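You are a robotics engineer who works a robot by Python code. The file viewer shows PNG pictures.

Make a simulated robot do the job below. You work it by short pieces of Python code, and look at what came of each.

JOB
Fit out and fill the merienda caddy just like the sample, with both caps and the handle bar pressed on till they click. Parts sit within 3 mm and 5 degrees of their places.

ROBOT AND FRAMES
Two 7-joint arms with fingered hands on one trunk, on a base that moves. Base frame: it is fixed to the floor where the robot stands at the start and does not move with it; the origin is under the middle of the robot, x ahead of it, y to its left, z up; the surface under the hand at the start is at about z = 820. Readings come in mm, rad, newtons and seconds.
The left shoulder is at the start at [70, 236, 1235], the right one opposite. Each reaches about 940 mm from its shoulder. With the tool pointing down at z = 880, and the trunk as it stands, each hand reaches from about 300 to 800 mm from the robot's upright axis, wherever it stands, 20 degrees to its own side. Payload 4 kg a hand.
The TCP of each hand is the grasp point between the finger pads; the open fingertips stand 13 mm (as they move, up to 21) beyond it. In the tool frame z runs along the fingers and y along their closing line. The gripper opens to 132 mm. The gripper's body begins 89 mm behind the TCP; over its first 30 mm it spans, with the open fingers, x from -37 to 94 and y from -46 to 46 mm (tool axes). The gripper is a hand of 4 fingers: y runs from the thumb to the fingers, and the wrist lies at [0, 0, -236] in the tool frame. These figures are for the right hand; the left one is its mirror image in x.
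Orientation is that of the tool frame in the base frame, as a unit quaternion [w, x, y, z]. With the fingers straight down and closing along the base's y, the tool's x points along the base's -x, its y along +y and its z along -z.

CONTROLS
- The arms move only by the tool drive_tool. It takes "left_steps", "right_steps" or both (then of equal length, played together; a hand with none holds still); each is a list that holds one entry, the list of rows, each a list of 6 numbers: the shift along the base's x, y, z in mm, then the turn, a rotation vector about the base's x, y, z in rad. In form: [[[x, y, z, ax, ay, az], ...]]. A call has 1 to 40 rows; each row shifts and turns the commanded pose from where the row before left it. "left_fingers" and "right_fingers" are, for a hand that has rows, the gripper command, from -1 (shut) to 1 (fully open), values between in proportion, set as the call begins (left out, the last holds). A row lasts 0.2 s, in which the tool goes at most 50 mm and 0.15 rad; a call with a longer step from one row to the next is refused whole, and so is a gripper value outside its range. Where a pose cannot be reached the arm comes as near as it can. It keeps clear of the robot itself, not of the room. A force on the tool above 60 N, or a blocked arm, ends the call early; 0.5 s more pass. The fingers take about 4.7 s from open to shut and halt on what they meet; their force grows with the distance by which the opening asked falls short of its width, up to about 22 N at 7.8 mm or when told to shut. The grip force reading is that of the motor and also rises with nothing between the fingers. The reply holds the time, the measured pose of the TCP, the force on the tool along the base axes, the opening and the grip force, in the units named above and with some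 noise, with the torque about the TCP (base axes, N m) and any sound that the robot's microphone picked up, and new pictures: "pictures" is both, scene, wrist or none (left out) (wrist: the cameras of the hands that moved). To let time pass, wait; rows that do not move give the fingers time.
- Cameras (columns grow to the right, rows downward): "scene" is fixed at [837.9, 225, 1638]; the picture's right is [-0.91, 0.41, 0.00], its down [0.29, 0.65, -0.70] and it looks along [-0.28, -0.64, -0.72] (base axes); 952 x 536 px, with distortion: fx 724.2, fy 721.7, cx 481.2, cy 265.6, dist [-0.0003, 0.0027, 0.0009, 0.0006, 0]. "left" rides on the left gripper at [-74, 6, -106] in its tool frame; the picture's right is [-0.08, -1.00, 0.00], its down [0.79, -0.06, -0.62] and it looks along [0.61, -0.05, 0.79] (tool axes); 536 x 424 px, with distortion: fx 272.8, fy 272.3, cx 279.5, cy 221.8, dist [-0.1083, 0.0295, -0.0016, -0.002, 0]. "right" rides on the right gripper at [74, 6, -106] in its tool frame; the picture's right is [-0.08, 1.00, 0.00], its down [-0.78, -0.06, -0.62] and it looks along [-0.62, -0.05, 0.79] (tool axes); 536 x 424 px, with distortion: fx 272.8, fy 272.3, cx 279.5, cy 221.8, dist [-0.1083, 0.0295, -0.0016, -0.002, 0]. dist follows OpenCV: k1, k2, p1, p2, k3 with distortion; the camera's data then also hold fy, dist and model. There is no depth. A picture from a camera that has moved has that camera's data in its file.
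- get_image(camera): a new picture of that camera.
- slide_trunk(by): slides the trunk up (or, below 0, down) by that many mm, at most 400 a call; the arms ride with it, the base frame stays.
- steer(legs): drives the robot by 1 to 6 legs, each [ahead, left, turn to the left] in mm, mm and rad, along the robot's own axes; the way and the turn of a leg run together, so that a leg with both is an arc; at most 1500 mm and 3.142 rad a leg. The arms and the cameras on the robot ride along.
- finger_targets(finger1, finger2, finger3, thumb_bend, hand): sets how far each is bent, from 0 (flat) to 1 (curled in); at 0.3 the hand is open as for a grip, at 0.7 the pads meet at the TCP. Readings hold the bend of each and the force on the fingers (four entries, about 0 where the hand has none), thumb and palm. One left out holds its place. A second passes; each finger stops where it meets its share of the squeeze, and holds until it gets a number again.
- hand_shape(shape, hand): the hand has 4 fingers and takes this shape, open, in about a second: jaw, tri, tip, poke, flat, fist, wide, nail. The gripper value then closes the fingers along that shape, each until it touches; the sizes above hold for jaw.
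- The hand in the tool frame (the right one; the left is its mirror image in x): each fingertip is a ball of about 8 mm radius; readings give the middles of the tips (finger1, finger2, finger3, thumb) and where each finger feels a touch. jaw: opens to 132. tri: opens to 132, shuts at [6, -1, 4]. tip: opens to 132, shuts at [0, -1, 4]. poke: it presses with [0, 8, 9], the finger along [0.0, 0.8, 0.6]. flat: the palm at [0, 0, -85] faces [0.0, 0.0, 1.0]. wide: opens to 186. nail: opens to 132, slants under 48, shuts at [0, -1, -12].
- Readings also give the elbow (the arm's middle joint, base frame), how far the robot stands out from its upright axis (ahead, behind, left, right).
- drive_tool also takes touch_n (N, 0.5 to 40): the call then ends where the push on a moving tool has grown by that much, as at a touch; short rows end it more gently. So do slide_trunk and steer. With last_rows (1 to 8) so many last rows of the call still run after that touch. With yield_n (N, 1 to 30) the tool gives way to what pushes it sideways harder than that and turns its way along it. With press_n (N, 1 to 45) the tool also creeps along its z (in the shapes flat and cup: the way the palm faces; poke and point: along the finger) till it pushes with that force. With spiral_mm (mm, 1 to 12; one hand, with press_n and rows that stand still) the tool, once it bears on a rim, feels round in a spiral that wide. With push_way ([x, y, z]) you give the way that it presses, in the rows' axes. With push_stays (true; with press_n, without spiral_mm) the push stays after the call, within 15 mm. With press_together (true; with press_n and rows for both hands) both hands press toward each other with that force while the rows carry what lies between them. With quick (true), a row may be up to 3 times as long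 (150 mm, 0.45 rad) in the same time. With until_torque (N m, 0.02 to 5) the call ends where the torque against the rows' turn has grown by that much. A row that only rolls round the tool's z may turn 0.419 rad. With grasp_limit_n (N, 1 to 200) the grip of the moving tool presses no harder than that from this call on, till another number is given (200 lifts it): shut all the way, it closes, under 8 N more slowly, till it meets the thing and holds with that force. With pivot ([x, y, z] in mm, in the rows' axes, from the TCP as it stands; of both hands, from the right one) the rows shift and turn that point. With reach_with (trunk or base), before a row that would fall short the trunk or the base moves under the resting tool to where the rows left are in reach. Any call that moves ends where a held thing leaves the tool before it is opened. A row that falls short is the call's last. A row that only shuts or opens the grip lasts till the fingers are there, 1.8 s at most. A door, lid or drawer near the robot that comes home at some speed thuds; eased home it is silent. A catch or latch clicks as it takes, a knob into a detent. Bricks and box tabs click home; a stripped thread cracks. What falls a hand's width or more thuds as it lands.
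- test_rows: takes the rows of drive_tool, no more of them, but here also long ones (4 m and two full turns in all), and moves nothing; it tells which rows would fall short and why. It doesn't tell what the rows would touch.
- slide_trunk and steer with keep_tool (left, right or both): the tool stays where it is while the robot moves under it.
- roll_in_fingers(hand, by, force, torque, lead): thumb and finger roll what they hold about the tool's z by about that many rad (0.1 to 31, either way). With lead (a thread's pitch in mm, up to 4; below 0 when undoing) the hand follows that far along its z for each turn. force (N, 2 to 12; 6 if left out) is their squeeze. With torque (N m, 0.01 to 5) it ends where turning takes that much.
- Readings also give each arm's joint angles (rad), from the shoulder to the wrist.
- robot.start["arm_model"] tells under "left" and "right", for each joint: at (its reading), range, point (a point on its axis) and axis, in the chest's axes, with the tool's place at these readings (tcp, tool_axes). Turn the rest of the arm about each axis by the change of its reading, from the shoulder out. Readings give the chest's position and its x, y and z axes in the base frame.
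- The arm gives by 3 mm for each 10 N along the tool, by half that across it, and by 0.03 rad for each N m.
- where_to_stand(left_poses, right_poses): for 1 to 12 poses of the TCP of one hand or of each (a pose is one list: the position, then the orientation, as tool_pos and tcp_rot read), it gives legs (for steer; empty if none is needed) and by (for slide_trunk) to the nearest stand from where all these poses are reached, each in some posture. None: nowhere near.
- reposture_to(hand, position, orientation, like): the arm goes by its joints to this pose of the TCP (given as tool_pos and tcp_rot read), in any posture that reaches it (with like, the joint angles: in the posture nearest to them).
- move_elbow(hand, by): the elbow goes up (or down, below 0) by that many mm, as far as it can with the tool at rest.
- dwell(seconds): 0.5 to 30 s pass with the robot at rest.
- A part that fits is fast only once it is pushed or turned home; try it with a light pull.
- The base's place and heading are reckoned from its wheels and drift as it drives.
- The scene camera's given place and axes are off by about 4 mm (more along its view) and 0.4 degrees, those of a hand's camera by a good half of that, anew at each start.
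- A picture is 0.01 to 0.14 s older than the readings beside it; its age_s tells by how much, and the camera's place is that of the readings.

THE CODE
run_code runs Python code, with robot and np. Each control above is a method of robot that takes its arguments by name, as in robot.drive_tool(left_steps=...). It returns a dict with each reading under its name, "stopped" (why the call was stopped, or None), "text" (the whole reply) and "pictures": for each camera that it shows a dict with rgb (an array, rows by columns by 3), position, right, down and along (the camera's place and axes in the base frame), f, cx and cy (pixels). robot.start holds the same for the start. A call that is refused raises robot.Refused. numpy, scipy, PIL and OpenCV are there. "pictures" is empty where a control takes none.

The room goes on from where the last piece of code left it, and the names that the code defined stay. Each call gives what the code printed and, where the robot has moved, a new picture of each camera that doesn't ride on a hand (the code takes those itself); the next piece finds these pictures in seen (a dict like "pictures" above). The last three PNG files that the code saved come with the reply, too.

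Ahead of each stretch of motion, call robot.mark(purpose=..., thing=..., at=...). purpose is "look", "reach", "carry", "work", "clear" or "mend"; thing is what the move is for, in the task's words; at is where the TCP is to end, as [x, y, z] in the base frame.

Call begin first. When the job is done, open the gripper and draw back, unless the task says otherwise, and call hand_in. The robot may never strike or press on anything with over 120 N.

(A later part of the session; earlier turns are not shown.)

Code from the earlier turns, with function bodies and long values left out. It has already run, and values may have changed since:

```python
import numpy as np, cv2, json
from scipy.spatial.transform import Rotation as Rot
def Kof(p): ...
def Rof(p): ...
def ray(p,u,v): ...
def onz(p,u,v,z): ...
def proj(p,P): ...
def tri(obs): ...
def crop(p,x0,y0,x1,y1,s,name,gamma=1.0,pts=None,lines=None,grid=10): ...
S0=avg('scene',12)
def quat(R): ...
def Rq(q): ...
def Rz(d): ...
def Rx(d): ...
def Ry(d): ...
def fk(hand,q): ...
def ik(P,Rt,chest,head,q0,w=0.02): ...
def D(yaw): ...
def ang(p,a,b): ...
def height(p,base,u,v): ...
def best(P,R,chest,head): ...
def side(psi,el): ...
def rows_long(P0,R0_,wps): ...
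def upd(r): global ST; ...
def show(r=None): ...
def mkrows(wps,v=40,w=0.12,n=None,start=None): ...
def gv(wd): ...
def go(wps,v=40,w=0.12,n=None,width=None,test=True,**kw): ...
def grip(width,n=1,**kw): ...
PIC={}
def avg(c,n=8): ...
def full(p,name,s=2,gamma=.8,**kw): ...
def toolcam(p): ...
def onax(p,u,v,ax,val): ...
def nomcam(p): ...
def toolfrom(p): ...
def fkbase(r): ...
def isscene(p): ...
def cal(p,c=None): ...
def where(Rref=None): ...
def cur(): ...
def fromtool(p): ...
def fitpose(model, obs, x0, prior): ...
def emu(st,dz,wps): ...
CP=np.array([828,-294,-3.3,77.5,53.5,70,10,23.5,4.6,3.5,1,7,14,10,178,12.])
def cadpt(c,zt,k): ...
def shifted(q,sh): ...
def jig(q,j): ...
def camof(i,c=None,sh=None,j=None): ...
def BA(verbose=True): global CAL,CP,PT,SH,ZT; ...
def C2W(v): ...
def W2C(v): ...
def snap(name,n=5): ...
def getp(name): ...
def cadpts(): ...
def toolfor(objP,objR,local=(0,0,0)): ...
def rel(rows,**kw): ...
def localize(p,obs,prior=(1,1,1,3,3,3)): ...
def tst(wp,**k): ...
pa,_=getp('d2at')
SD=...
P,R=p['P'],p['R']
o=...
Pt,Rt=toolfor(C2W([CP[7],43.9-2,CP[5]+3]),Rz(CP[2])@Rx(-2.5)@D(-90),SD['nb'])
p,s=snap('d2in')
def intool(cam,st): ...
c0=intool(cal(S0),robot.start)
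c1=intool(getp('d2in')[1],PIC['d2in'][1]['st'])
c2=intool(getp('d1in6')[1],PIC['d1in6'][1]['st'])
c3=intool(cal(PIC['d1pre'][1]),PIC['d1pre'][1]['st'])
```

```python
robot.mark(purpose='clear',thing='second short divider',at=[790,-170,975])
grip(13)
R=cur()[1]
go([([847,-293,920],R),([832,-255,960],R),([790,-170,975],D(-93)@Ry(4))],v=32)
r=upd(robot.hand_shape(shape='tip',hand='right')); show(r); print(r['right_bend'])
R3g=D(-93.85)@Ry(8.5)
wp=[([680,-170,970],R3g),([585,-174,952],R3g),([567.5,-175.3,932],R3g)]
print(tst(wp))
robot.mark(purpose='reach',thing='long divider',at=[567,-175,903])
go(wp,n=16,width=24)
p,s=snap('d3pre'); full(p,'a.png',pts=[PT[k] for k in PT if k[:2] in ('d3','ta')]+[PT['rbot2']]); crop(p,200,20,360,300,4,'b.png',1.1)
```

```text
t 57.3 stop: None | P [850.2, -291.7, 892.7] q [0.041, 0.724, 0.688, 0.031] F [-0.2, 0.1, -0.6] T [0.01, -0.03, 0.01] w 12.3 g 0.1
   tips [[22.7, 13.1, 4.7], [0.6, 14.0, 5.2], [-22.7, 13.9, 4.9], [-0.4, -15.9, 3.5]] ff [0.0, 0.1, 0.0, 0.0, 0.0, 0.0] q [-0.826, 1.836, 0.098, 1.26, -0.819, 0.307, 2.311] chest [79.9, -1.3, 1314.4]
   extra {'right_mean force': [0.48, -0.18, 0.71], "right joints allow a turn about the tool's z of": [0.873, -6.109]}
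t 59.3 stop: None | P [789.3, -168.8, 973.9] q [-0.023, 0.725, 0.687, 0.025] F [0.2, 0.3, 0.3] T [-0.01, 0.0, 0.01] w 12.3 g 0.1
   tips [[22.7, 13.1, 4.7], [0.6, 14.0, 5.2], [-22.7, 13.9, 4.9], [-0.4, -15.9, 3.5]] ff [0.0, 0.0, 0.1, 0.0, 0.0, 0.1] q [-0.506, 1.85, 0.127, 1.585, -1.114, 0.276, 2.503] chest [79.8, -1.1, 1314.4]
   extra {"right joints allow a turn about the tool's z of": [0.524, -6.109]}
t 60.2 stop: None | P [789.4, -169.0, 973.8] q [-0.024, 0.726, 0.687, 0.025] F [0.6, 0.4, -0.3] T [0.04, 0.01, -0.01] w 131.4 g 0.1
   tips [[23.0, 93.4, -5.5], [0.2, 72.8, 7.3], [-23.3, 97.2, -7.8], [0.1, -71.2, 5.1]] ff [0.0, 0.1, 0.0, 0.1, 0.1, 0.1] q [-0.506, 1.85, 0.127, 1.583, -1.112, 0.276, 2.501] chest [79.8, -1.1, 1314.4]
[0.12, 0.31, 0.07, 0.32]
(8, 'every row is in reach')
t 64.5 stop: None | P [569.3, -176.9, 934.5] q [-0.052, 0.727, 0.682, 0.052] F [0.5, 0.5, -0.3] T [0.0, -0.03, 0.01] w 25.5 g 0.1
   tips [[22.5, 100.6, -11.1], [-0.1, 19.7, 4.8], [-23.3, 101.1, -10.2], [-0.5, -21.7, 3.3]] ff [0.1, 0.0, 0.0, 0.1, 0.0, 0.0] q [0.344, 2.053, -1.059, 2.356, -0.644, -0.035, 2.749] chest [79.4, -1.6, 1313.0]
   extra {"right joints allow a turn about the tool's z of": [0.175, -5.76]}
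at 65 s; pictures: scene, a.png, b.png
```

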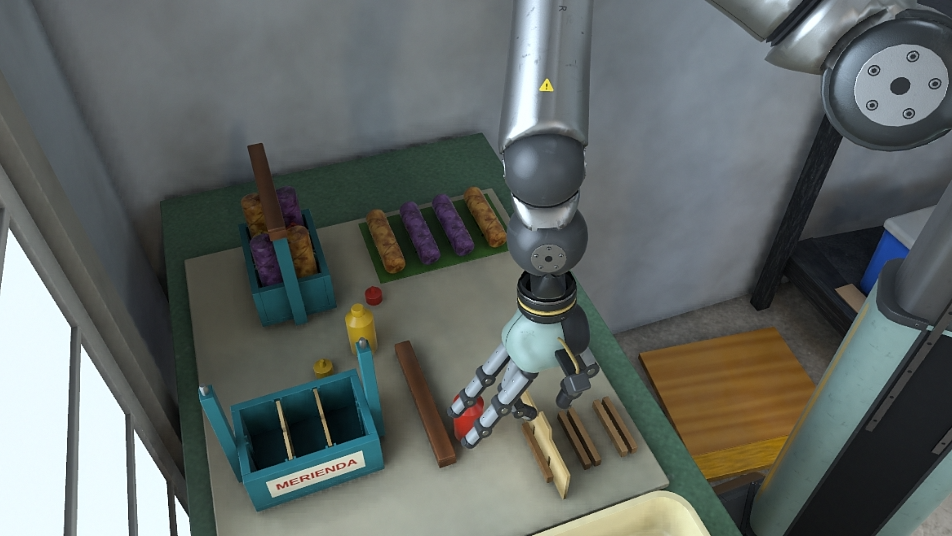

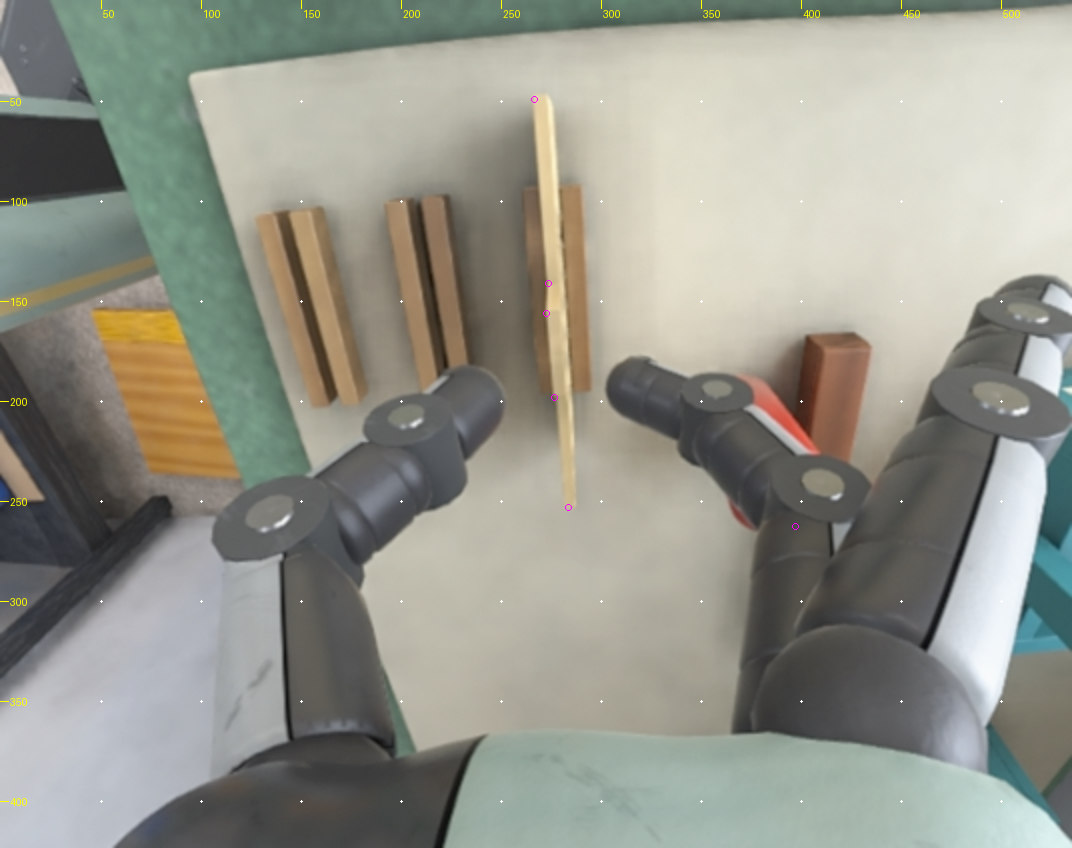

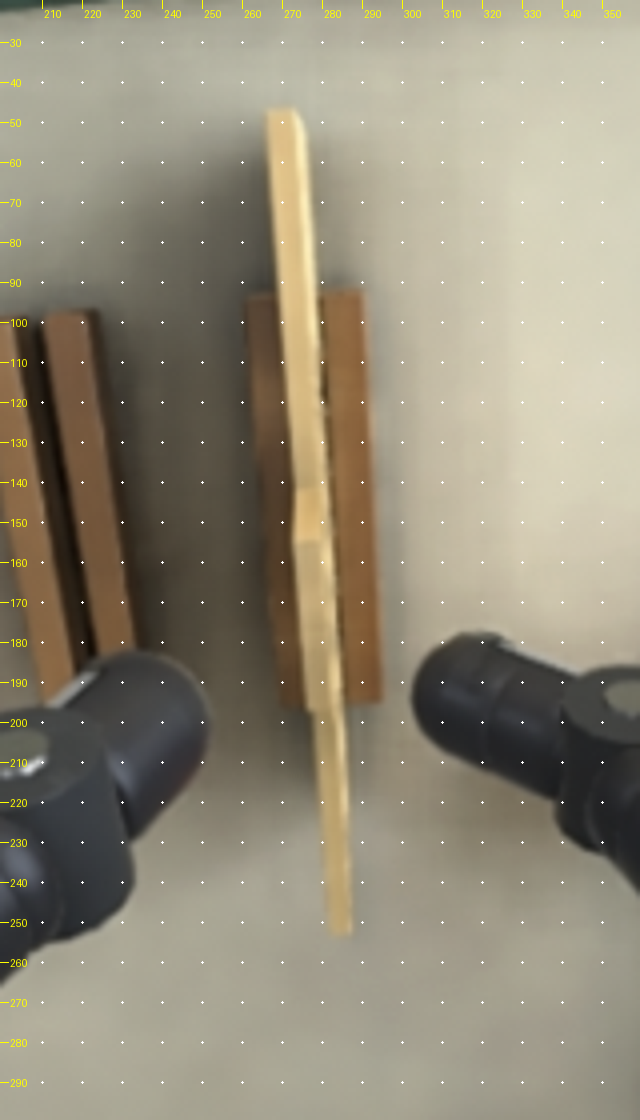

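```python
a,b=onz(p,270,46.3,888.8),onz(p,284.5,253,888.8); c,d=onz(p,276.3,154.3,905.6),onz(p,279,197,905.6)
print(a,b,c,d,np.linalg.norm(a-b),np.degrees(np.arctan2(*(a-b)[:2])))
ctr=(a+b)/2; ctr[2]=897.3
Pg=ctr-R3g@[0,-.3,4.3]; print(Pg)
go([(Pg+[0,0,14],R3g),(Pg,R3g)],v=14,width=14); where(R3g)
p,s=snap('d3at'); crop(p,200,20,360,320,4,'a.png',1.1)
for n,X in zip('abcd',(a,b,c,d)): print(n,proj(p,X),p['R'].T@(X-p['P']))
```

```text
[ 574.4 -107.9  888.8] [ 564.2 -241.   888.8] [ 570.2 -161.5  905.6] [ 568.  -187.3  905.6] 133.46871880698242 4.36887615208302
[ 569.5 -175.1  901.6]
t 66.0 stop: None | P [570.3, -175.6, 901.8] q [-0.05, 0.729, 0.68, 0.058] F [-0.3, 0.4, -1.6] T [-0.01, 0.03, -0.01] w 13.7 g 0.1
   tips [[23.2, 98.8, -8.9], [0.5, 13.2, 4.4], [-23.0, 97.7, -8.0], [-0.5, -15.9, 3.2]] ff [0.0, 0.0, 0.1, 0.1, 0.0, 0.0] q [0.312, 1.965, -1.103, 2.307, -0.602, -0.112, 2.717] chest [79.4, -1.6, 1313.0]
   extra {"right joints allow a turn about the tool's z of": [0.175, -5.76]}
world TCP [ 570.3 -175.6  901.8] [0.25, -0.36, -0.16]
a [[263.1  44.6]] [65.  -0.8 23.2]
b [[283.7 285.1]] [-66.9  -1.6   2.8]
c [[272.5 177.8]] [14.5 -1.1 -1.6]
d [[276.5 227.4]] [-11.1  -1.5  -5.6]
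at 66 s; pictures: scene, a.png
```

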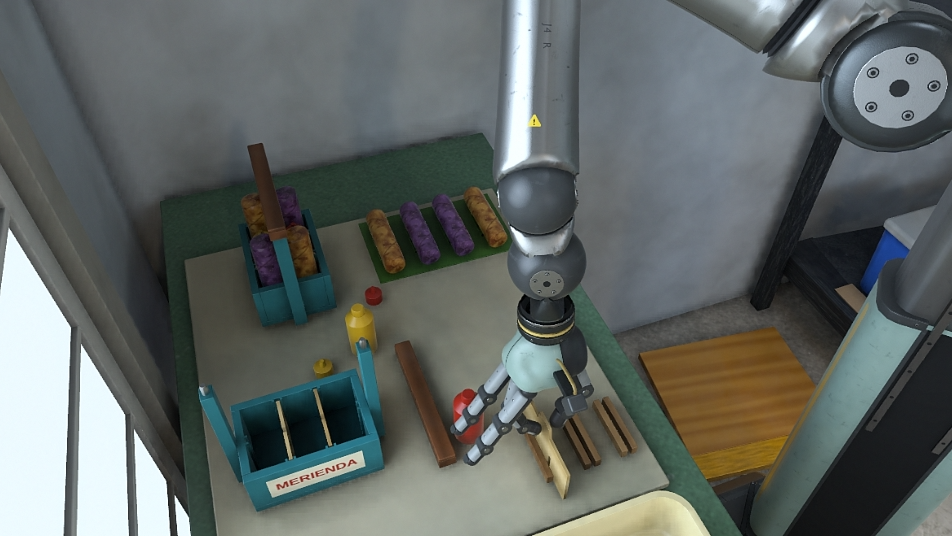

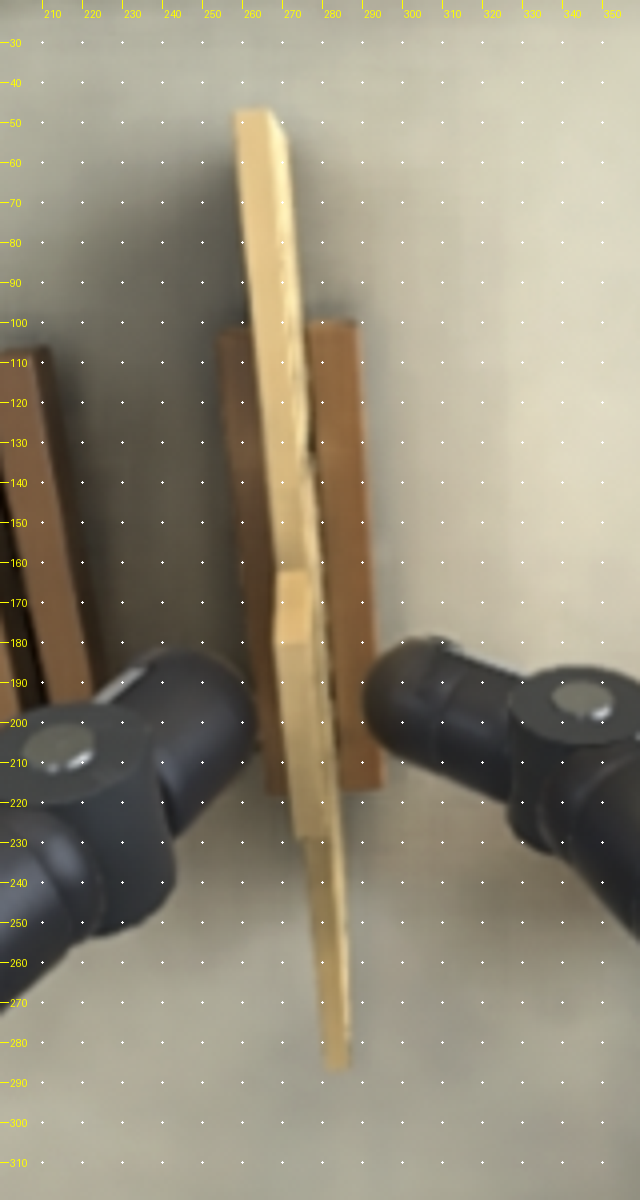

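```python
rel([[-0.6,0,0],[0,0,0],[0,0,0]],width=0,grasp_limit_n=20)
p,s=snap('d3grip')
P,R=cur()
R3p=D(CP[2])@Ry(8.5)
def CW(x,y,z): v=C2W([x,y,0]); v[2]=z; return v
wp=[(P+[0,0,35],R),([578,-170,1000],R),([700,-160,1015],D(-48)@Ry(8.5)),(CW(-3,125,1008),R3p),(CW(0,50,998),R3p),(CW(0,0,990),R3p)]
print(tst(wp,v=32))
robot.mark(purpose='carry',thing='long divider',at=[827,-291,914])
go(wp,v=32)
p,s=snap('d3over'); full(p,'a.png',pts=cadpts()); crop(p,190,20,370,320,4,'b.png',0.7,pts=cadpts()); crop(s,220,340,390,490,6,'c.png',0.6,pts=cadpts())
```

```text
t 67.5 stop: None | P [569.6, -175.7, 901.4] q [-0.05, 0.729, 0.68, 0.058] F [0.7, 0.0, 0.5] T [0.02, -0.03, 0.0] w 0.1 g 20.0
   tips [[23.0, 92.4, -3.5], [0.4, 6.1, 5.7], [-22.8, 87.6, -0.5], [0.7, -9.0, 3.0]] ff [0.0, 18.3, 0.1, 0.1, 17.9, 0.0] q [0.312, 1.965, -1.107, 2.311, -0.599, -0.113, 2.717] chest [79.6, -1.7, 1313.0]
   extra {'right_mean force': [0.32, -0.07, 0.23], 'right_touch': [None, [-0.3, 1.8, 4.3], None, [-0.1, -2.0, 2.1]], "right joints allow a turn about the tool's z of": [0.175, -5.76]}
(23, 'every row is in reach')
t 72.5 stop: None | P [826.0, -291.9, 987.6] q [-0.073, 0.027, 0.997, 0.002] F [-0.2, 0.3, 0.3] T [0.0, -0.02, -0.01] w 0.0 g 20.1
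   tips [[23.1, 78.2, 2.7], [0.4, 6.1, 5.7], [-23.3, 85.5, 0.6], [0.7, -9.0, 3.0]] ff [0.0, 17.9, 0.0, 0.0, 17.9, 0.1] q [-0.716, 2.161, -0.312, 1.218, -0.689, 0.857, 0.885] chest [79.9, -2.4, 1314.7]
   extra {'right_touch': [None, [-0.4, 2.2, 3.6], None, [0.1, -1.4, 2.6]], "right joints allow a turn about the tool's z of": [2.618, -5.061]}
at 72 s; pictures: scene, a.png, b.png, c.png
```

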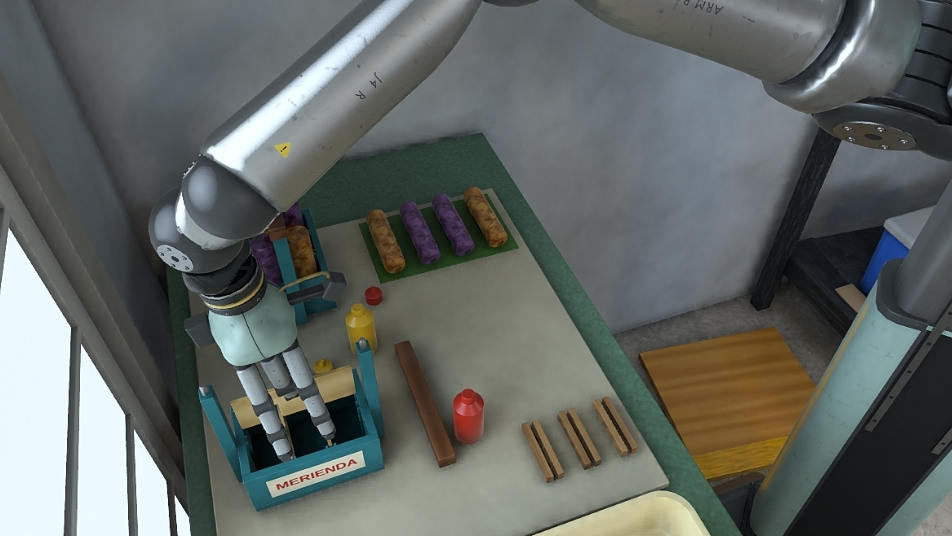

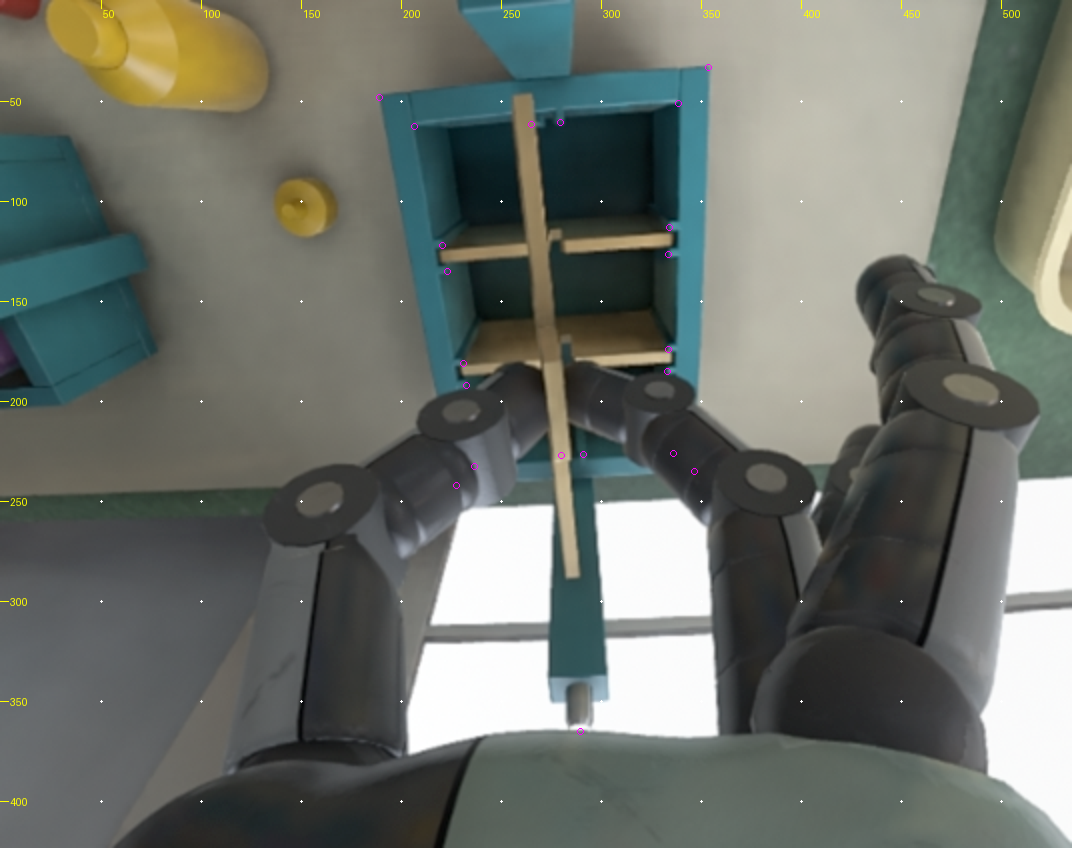

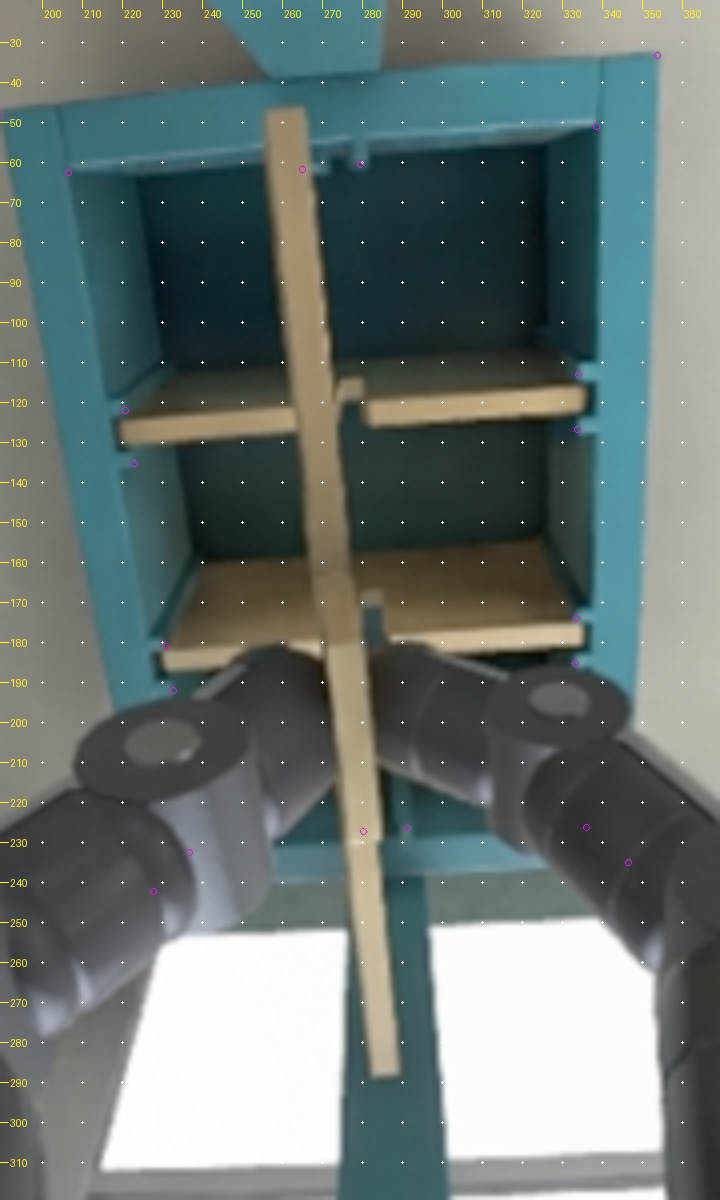

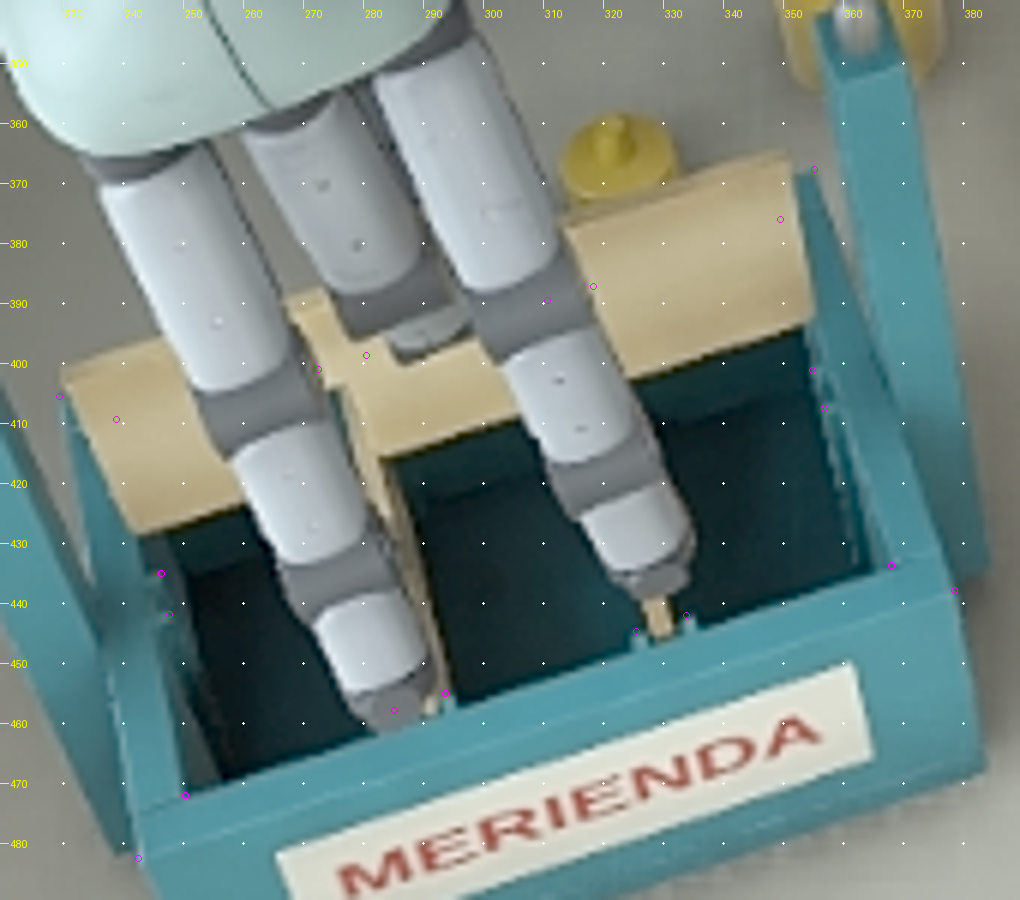

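```python
LD={k:np.array(v,float) for k,v in {'nt':[66.7,0,0],'ft':[-66.7,0,0],'tn':[13,0,-16.8],'tf':[-13,0,-16.8],'nb':[66.7,0,57.3],'fb':[-66.7,0,57.3],'nb+':[66.5,2.2,57.3],'fb+':[-66.5,2.2,57.3],'nt-':[66.7,-2.2,0],'ft-':[-66.7,-2.2,0]}.items()}
pj=localize(p,{('to',-1,1):(354.3,32.2),('ti',-1,1):(339.5,49.5),('ti',-1,-1):(207,60.7),('ry',1,-1,-1):(334,112),('ry',1,-1,1):(334,126),('ry',1,1,-1):(333.5,173.3),('ry',1,1,1):(333.3,184.5),('rx',-1,1):(280,60)})
P,R=pj['P'],pj['R']
o=[(pj,P,R,n,u,v,.5) for n,u,v in [('nt',260.6,46.2),('tn',275.3,180),('tf',280.3,230),('ft',285.8,288.3)]]+[(s,P,R,n,u,v,.8) for n,u,v in [('nb+',355.3,393.3),('fb+',242.5,428.7),('nt-',350,364.3),('ft-',229.3,401.3)]]
ht,hR=fitpose(LD,o,np.array([-1,0,13,3,-8.7,0.]),np.array([2,1,1,1.5,1,3.]))
print([W2C(P+R@(ht+hR@LD[k])) for k in ('nb','fb','nt','ft')])
print('slots',[W2C(onz(pj,*uv,ZT+CP[5]-1.2)) for uv in [(281,123),(286,181),(219.5,128),(336,119),(230.5,185),(335.3,177.7)]])
Pt,Rt=toolfor(C2W([-67.25+1.8,0,CP[5]+3.5]),D(CP[2])@Ry(-1.5),LD['nb']); dP=Pt-P; dR=Rot.from_matrix(Rt@R.T).as_rotvec(); print(dP,np.degrees(dR)); print(W2C(Pt+Rt@(ht+hR@LD['fb'])))
rel([list(dP*k)+list(dR*k) for k in (.3,.4,.3)])
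p,s=snap('d3near'); crop(p,190,20,370,320,4,'b.png',0.7,pts=cadpts()); crop(s,220,340,390,490,6,'c.png',0.6,pts=cadpts())
```

```text
jig [ 0.7 -0.1  0.1 -0.4 -0.5  3.2] res [ 0.1 -0.  -0.4  0.5 -0.2  0.5  0.3  0.2  0.2 -0.2  0.1 -0.1  0.1 -0.  -0.1 -0.7]
pose [-1.33, -0.97, 11.35, 4.28, -9.05, -0.37] res [ 0.2  0.2 -0.2  0.   0.2 -0.   0.3 -1.2  0.1  0.2 -1.5  0.7 -0.  -0.6  0.1 -1.3]
[array([-66.8,  -6.6,  84.8]), array([66.6, -4.8, 86.4]), array([-67.5,  -2.4, 141.9]), array([ 65.9,  -0.6, 143.5])]
slots [array([-22.4,   2.3,  67.4]), array([23. ,  2.9, 67.4]), array([-22.5, -43.2,  67.4]), array([-22.7,  42.4,  67.4]), array([ 23.2, -42.3,  67.4]), array([22.8, 42.5, 67.4])]
[  0.4   0.6 -11.6] [ 4.2 -1.  -0.7]
[67.9 -0.  75.6]
t 74.0 stop: None | P [827.4, -290.1, 978.0] q [-0.066, 0.032, 0.997, 0.039] F [0.2, 0.1, 0.0] T [-0.01, -0.03, 0.0] w 0.0 g 19.9
   tips [[23.1, 78.2, 2.7], [0.4, 6.1, 5.7], [-23.3, 85.5, 0.6], [0.7, -9.0, 3.0]] ff [0.0, 17.8, 0.0, 0.0, 17.9, 0.0] q [-0.686, 2.1, -0.307, 1.206, -0.66, 0.859, 0.874] chest [79.9, -2.4, 1314.7]
   extra {'right_touch': [None, [0.2, 2.2, 4.0], None, [-0.2, -2.7, 2.9]], "right joints allow a turn about the tool's z of": [2.618, -5.061]}
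at 74 s; pictures: scene, b.png, c.png
```

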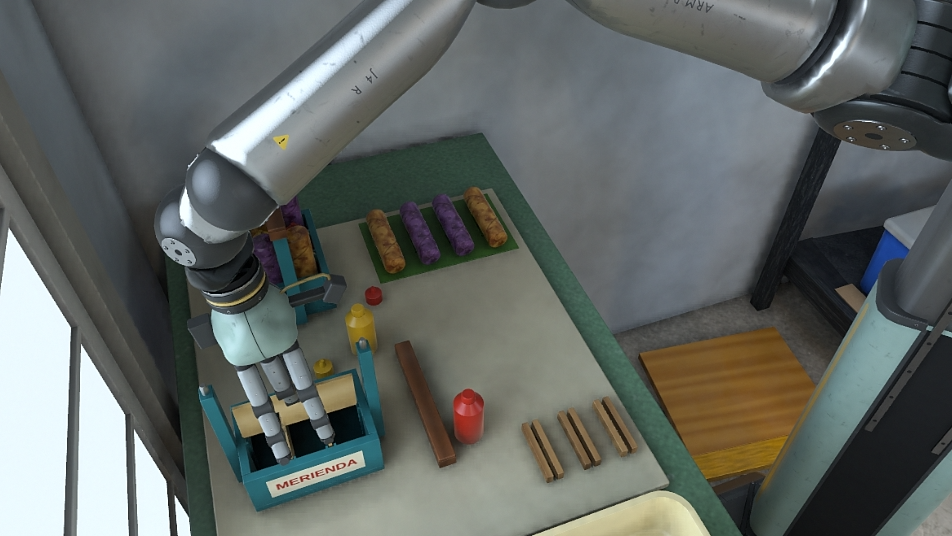

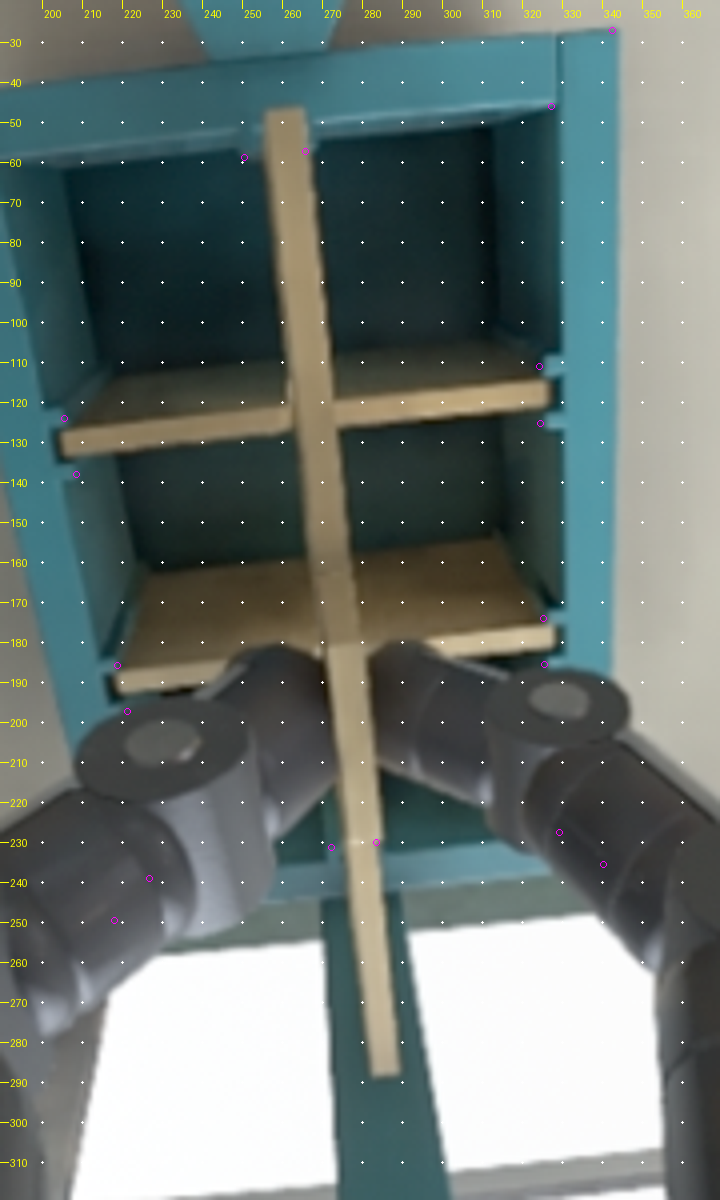

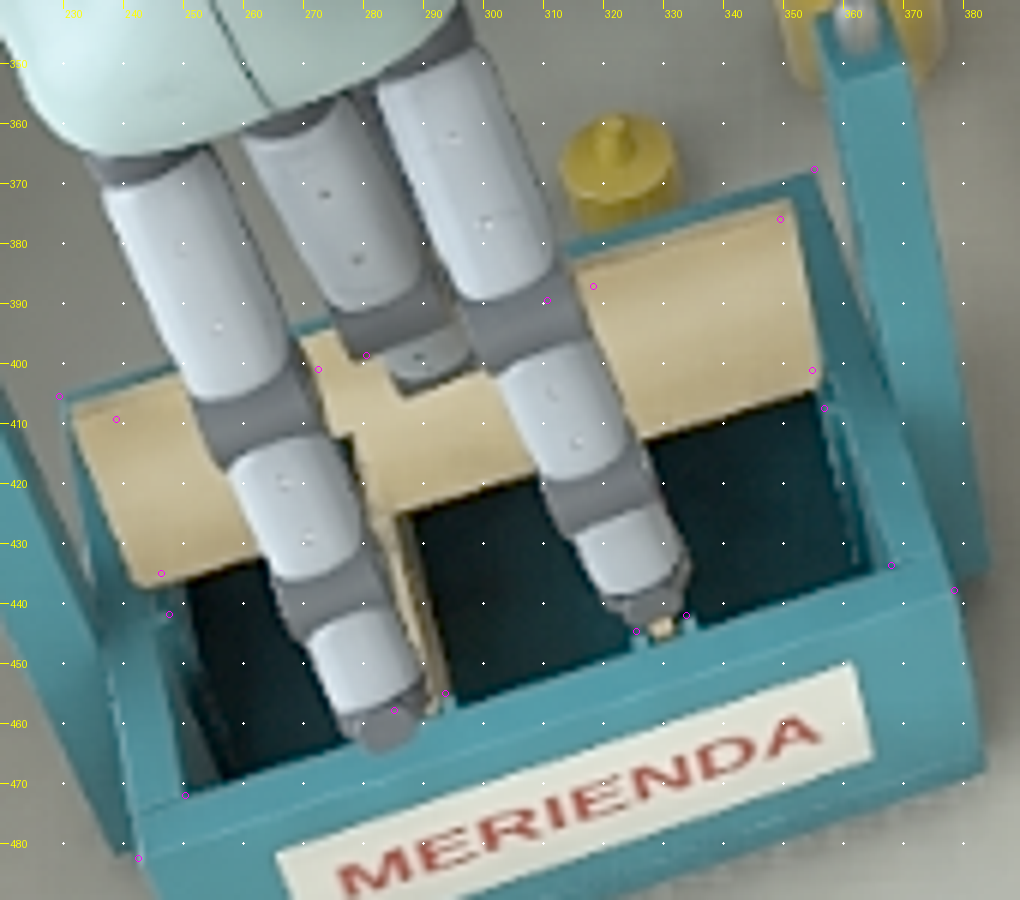

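```python
pj=localize(p,{('to',-1,1):(344,26),('ti',-1,1):(328.5,44.5),('ry',1,-1,-1):(325.3,110.7),('ry',1,-1,1):(325.5,124.7),('ry',1,1,-1):(325.5,173.3),('ry',-1,-1,-1):(205.7,123),('ry',-1,1,-1):(218.8,185)})
P,R=pj['P'],pj['R']
o2=o+[(s,P,R,n,u,v,.8) for n,u,v in [('nb+',356.5,404),('fb+',242.5,438.3),('nt-',351.3,372.3),('ft-',231,407.5)]]
ht,hR=fitpose(LD,o2,np.array([-1,0,13,3,-8.7,0.]),np.array([2,1,1,.7,1,3.]))
print([W2C(P+R@(ht+hR@LD[k])) for k in ('nb','fb','nt','ft')])
for uv in [(356.5,404),(242.5,438.3),(278.3,411.5),(273,413)]:
    d=Rz(CP[2]).T@ray(s,*uv); oo=W2C(s['position']); print(oo+d*(3.8-oo[1])/d[1])
crop(s,335,385,375,425,20,'a.png',0.6,pts=[P+R@(ht+hR@LD['nb+'])]); crop(s,225,415,265,455,20,'b.png',0.6,pts=[P+R@(ht+hR@LD['fb+'])])
```

```text
jig [ 0.6 -0.3 -0.5 -0.7 -1.6  2.7] res [-0.2 -0.1 -0.   0.4 -0.2 -0.4 -0.1 -0.2  0.5  0.3  0.1 -0.1  0.1  0.1]
pose [-1.28, -0.92, 11.29, 4.03, -8.92, -0.42] res [ 0.2 -0.1 -0.3  0.2  0.1  0.1  0.5 -1.5  0.4  0.2 -1.2  1.  -0.  -0.7  0.1 -1.2  0.1  0.7 -0.4  0.3 -0.5  0.2 -0.6 -1. ]
[array([-64.8,   1.3,  73.6]), array([68.5,  1.2, 76.9]), array([-66.2,   1.2, 130.9]), array([ 67.1,   1. , 134.1])]
[-64.7   3.8  75.1]
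[67.9  3.8 77.8]
[ 21.6   3.8 106.8]
[ 27.5   3.8 107. ]
at 74 s; pictures: a.png, b.png
```

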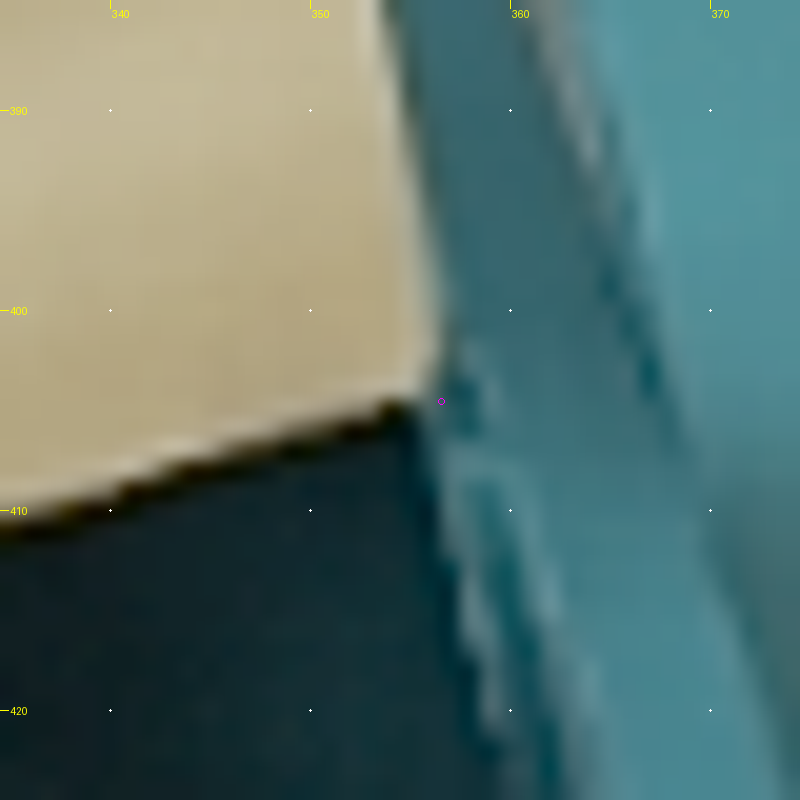

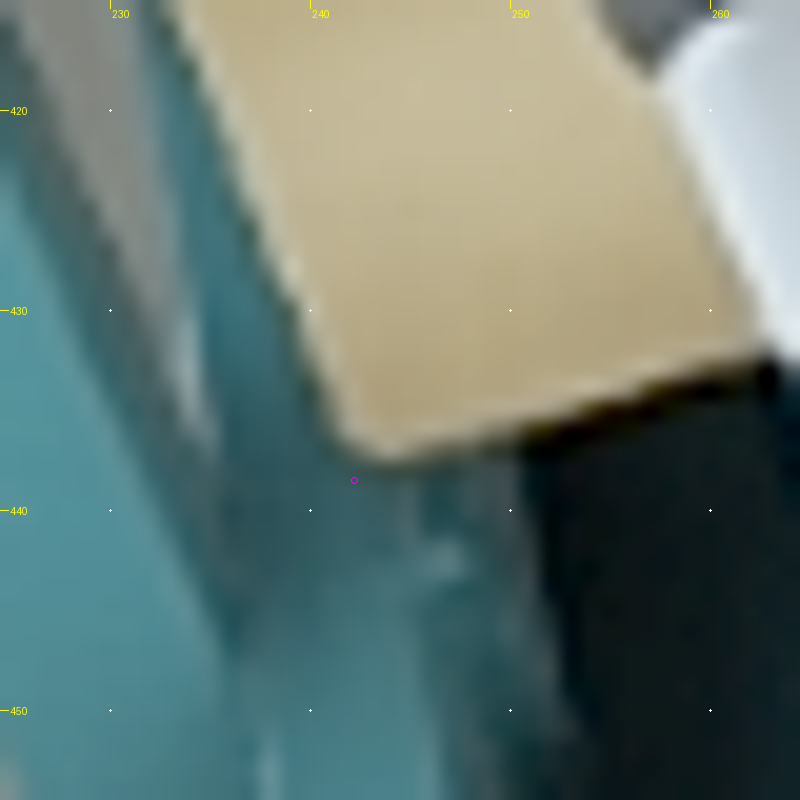

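```python
rel([[-0.8,-1.4,-1.5],[-0.6,-0.2,-2],[-0.4,0,-2],[-0.2,0,-2],[0,0,-2],[0,0,-2],[0,0,-2]],touch_n=3)
p,s=snap('d3in'); crop(p,190,20,370,320,4,'b.png',0.7,pts=cadpts()); crop(s,220,340,390,490,6,'c.png',0.6,pts=cadpts())
```

```text
t 75.6 stop: stopped in row 5 (right hand): the force on the tool changed by as much as was asked; the commanded pose now lies on the row's line, as far along as the tool got | P [824.6, -291.9, 972.1] q [-0.066, 0.031, 0.997, 0.038] F [1.4, -0.9, 0.6] T [-0.02, 0.03, -0.01] w 0.0 g 19.9
   tips [[23.1, 78.2, 2.7], [0.4, 6.1, 5.7], [-23.3, 85.5, 0.6], [0.7, -9.0, 3.0]] ff [0.1, 18.2, 0.1, 0.0, 18.4, 0.0] q [-0.688, 2.091, -0.307, 1.211, -0.658, 0.845, 0.874] chest [79.9, -2.3, 1314.7]
   extra {'right_touch': [None, [0.0, 1.7, 3.4], None, [0.1, -2.3, 2.9]], "right joints allow a turn about the tool's z of": [2.618, -4.887], 'stopped in row 5 (right hand)': "the force on the tool changed by as much as was asked; the commanded pose now lies on the row's line, as far along as the tool got"}
at 76 s; pictures: scene, b.png, c.png
```

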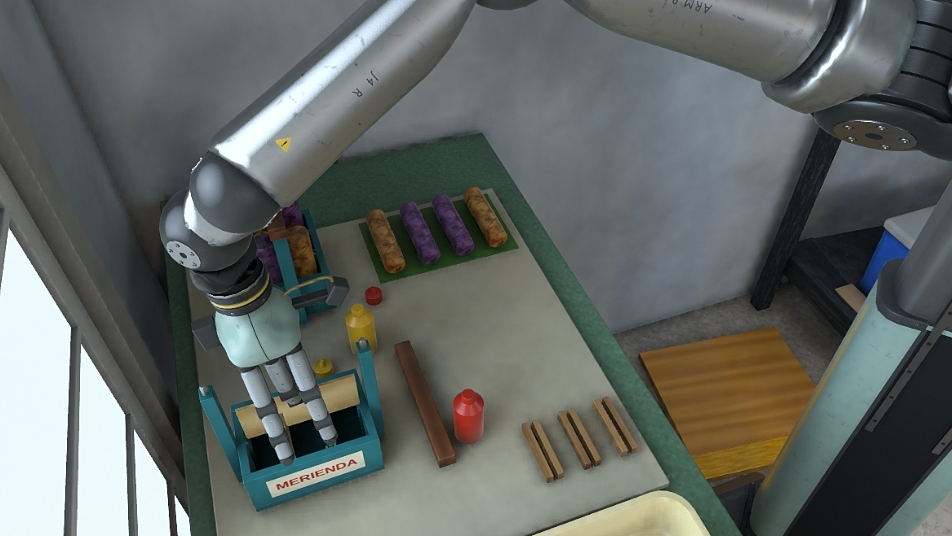

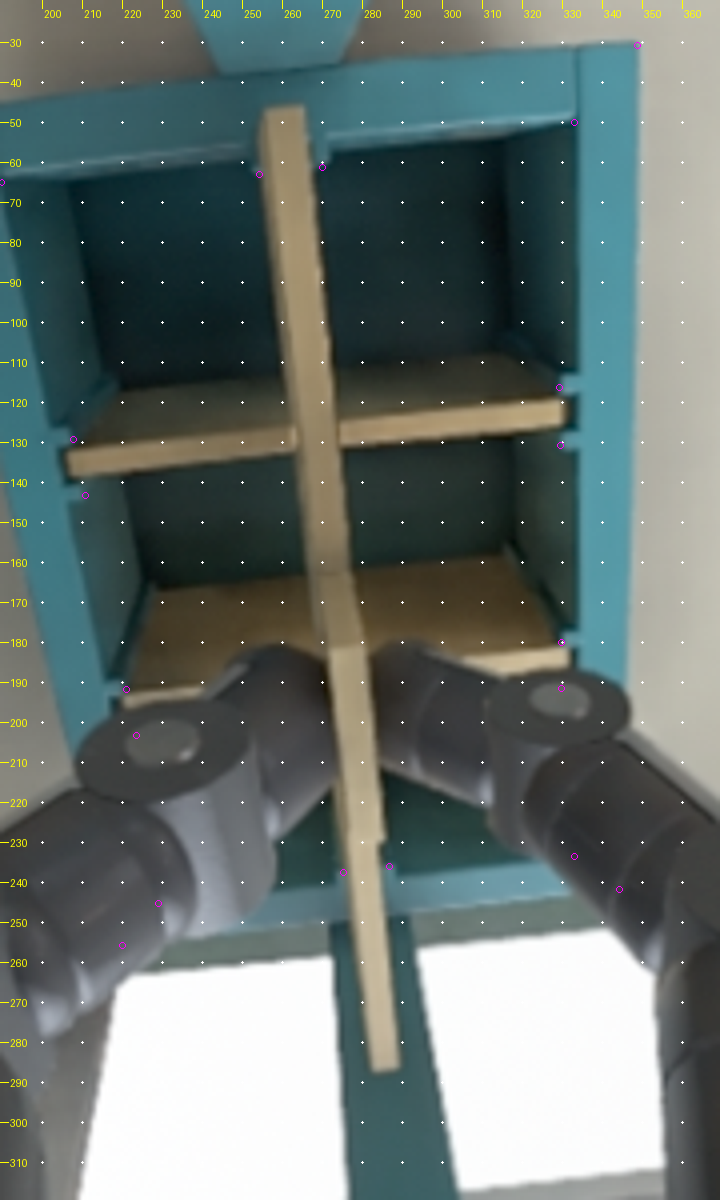

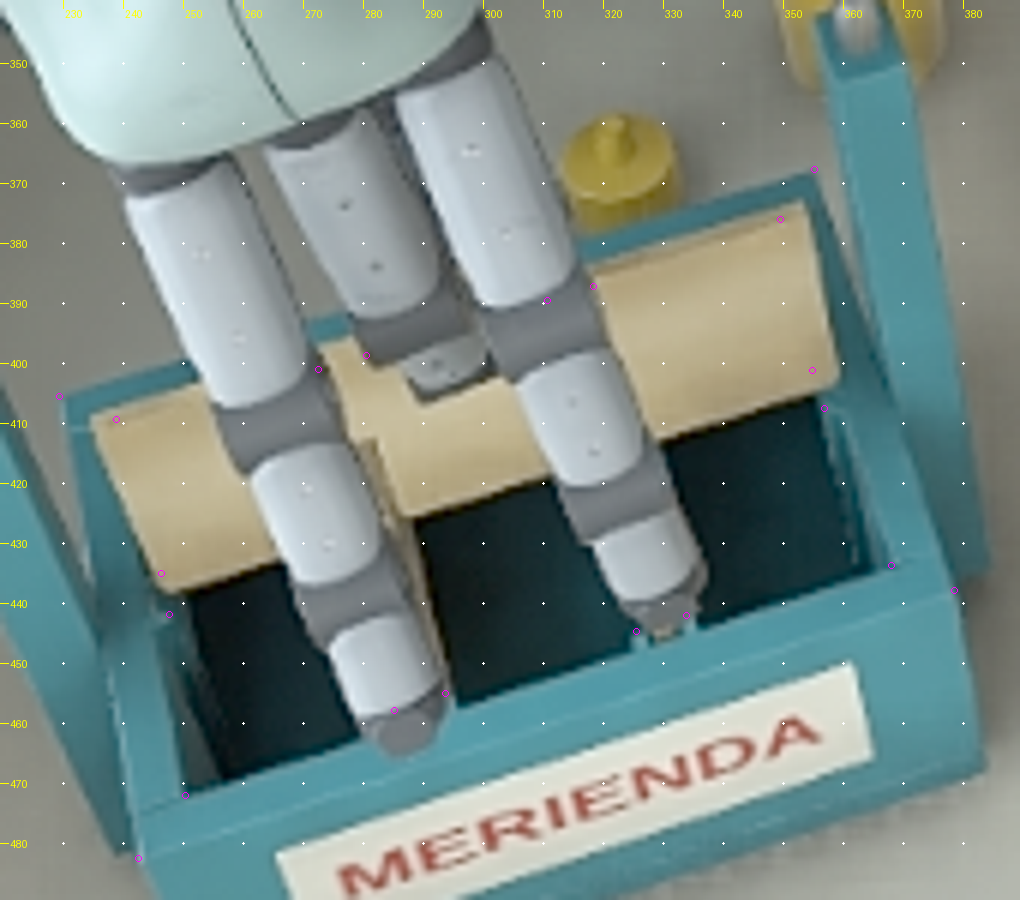

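```python
rel([[0.7,0.3,0.6],[0.6,0.2,0]])
p,s=snap('d3in2'); crop(p,225,30,325,270,5,'b.png',0.7,pts=cadpts()); crop(s,335,385,375,425,15,'a.png',0.6,pts=[C2W([-67.25,y,69.2]) for y in (-3.4,0,3.4)]); crop(s,225,415,265,455,15,'c.png',0.6,pts=[C2W([67.25,y,69.2]) for y in (-3.4,0,3.4)])
```

```text
t 76.1 stop: None | P [824.3, -290.9, 973.8] q [-0.066, 0.032, 0.997, 0.038] F [1.2, -0.2, 0.7] T [0.01, 0.0, 0.04] w 0.0 g 20.1
   tips [[23.1, 78.2, 2.7], [0.4, 6.1, 5.7], [-23.3, 85.5, 0.6], [0.7, -9.0, 3.0]] ff [0.0, 18.2, 0.1, 0.0, 18.3, 0.0] q [-0.684, 2.091, -0.309, 1.215, -0.66, 0.845, 0.873] chest [79.9, -2.3, 1314.7]
   extra {'right_touch': [None, [0.0, 1.5, 4.4], None, [-0.1, -1.9, 3.3]], "right joints allow a turn about the tool's z of": [2.618, -5.061]}
at 76 s; pictures: scene, b.png, a.png, c.png
```

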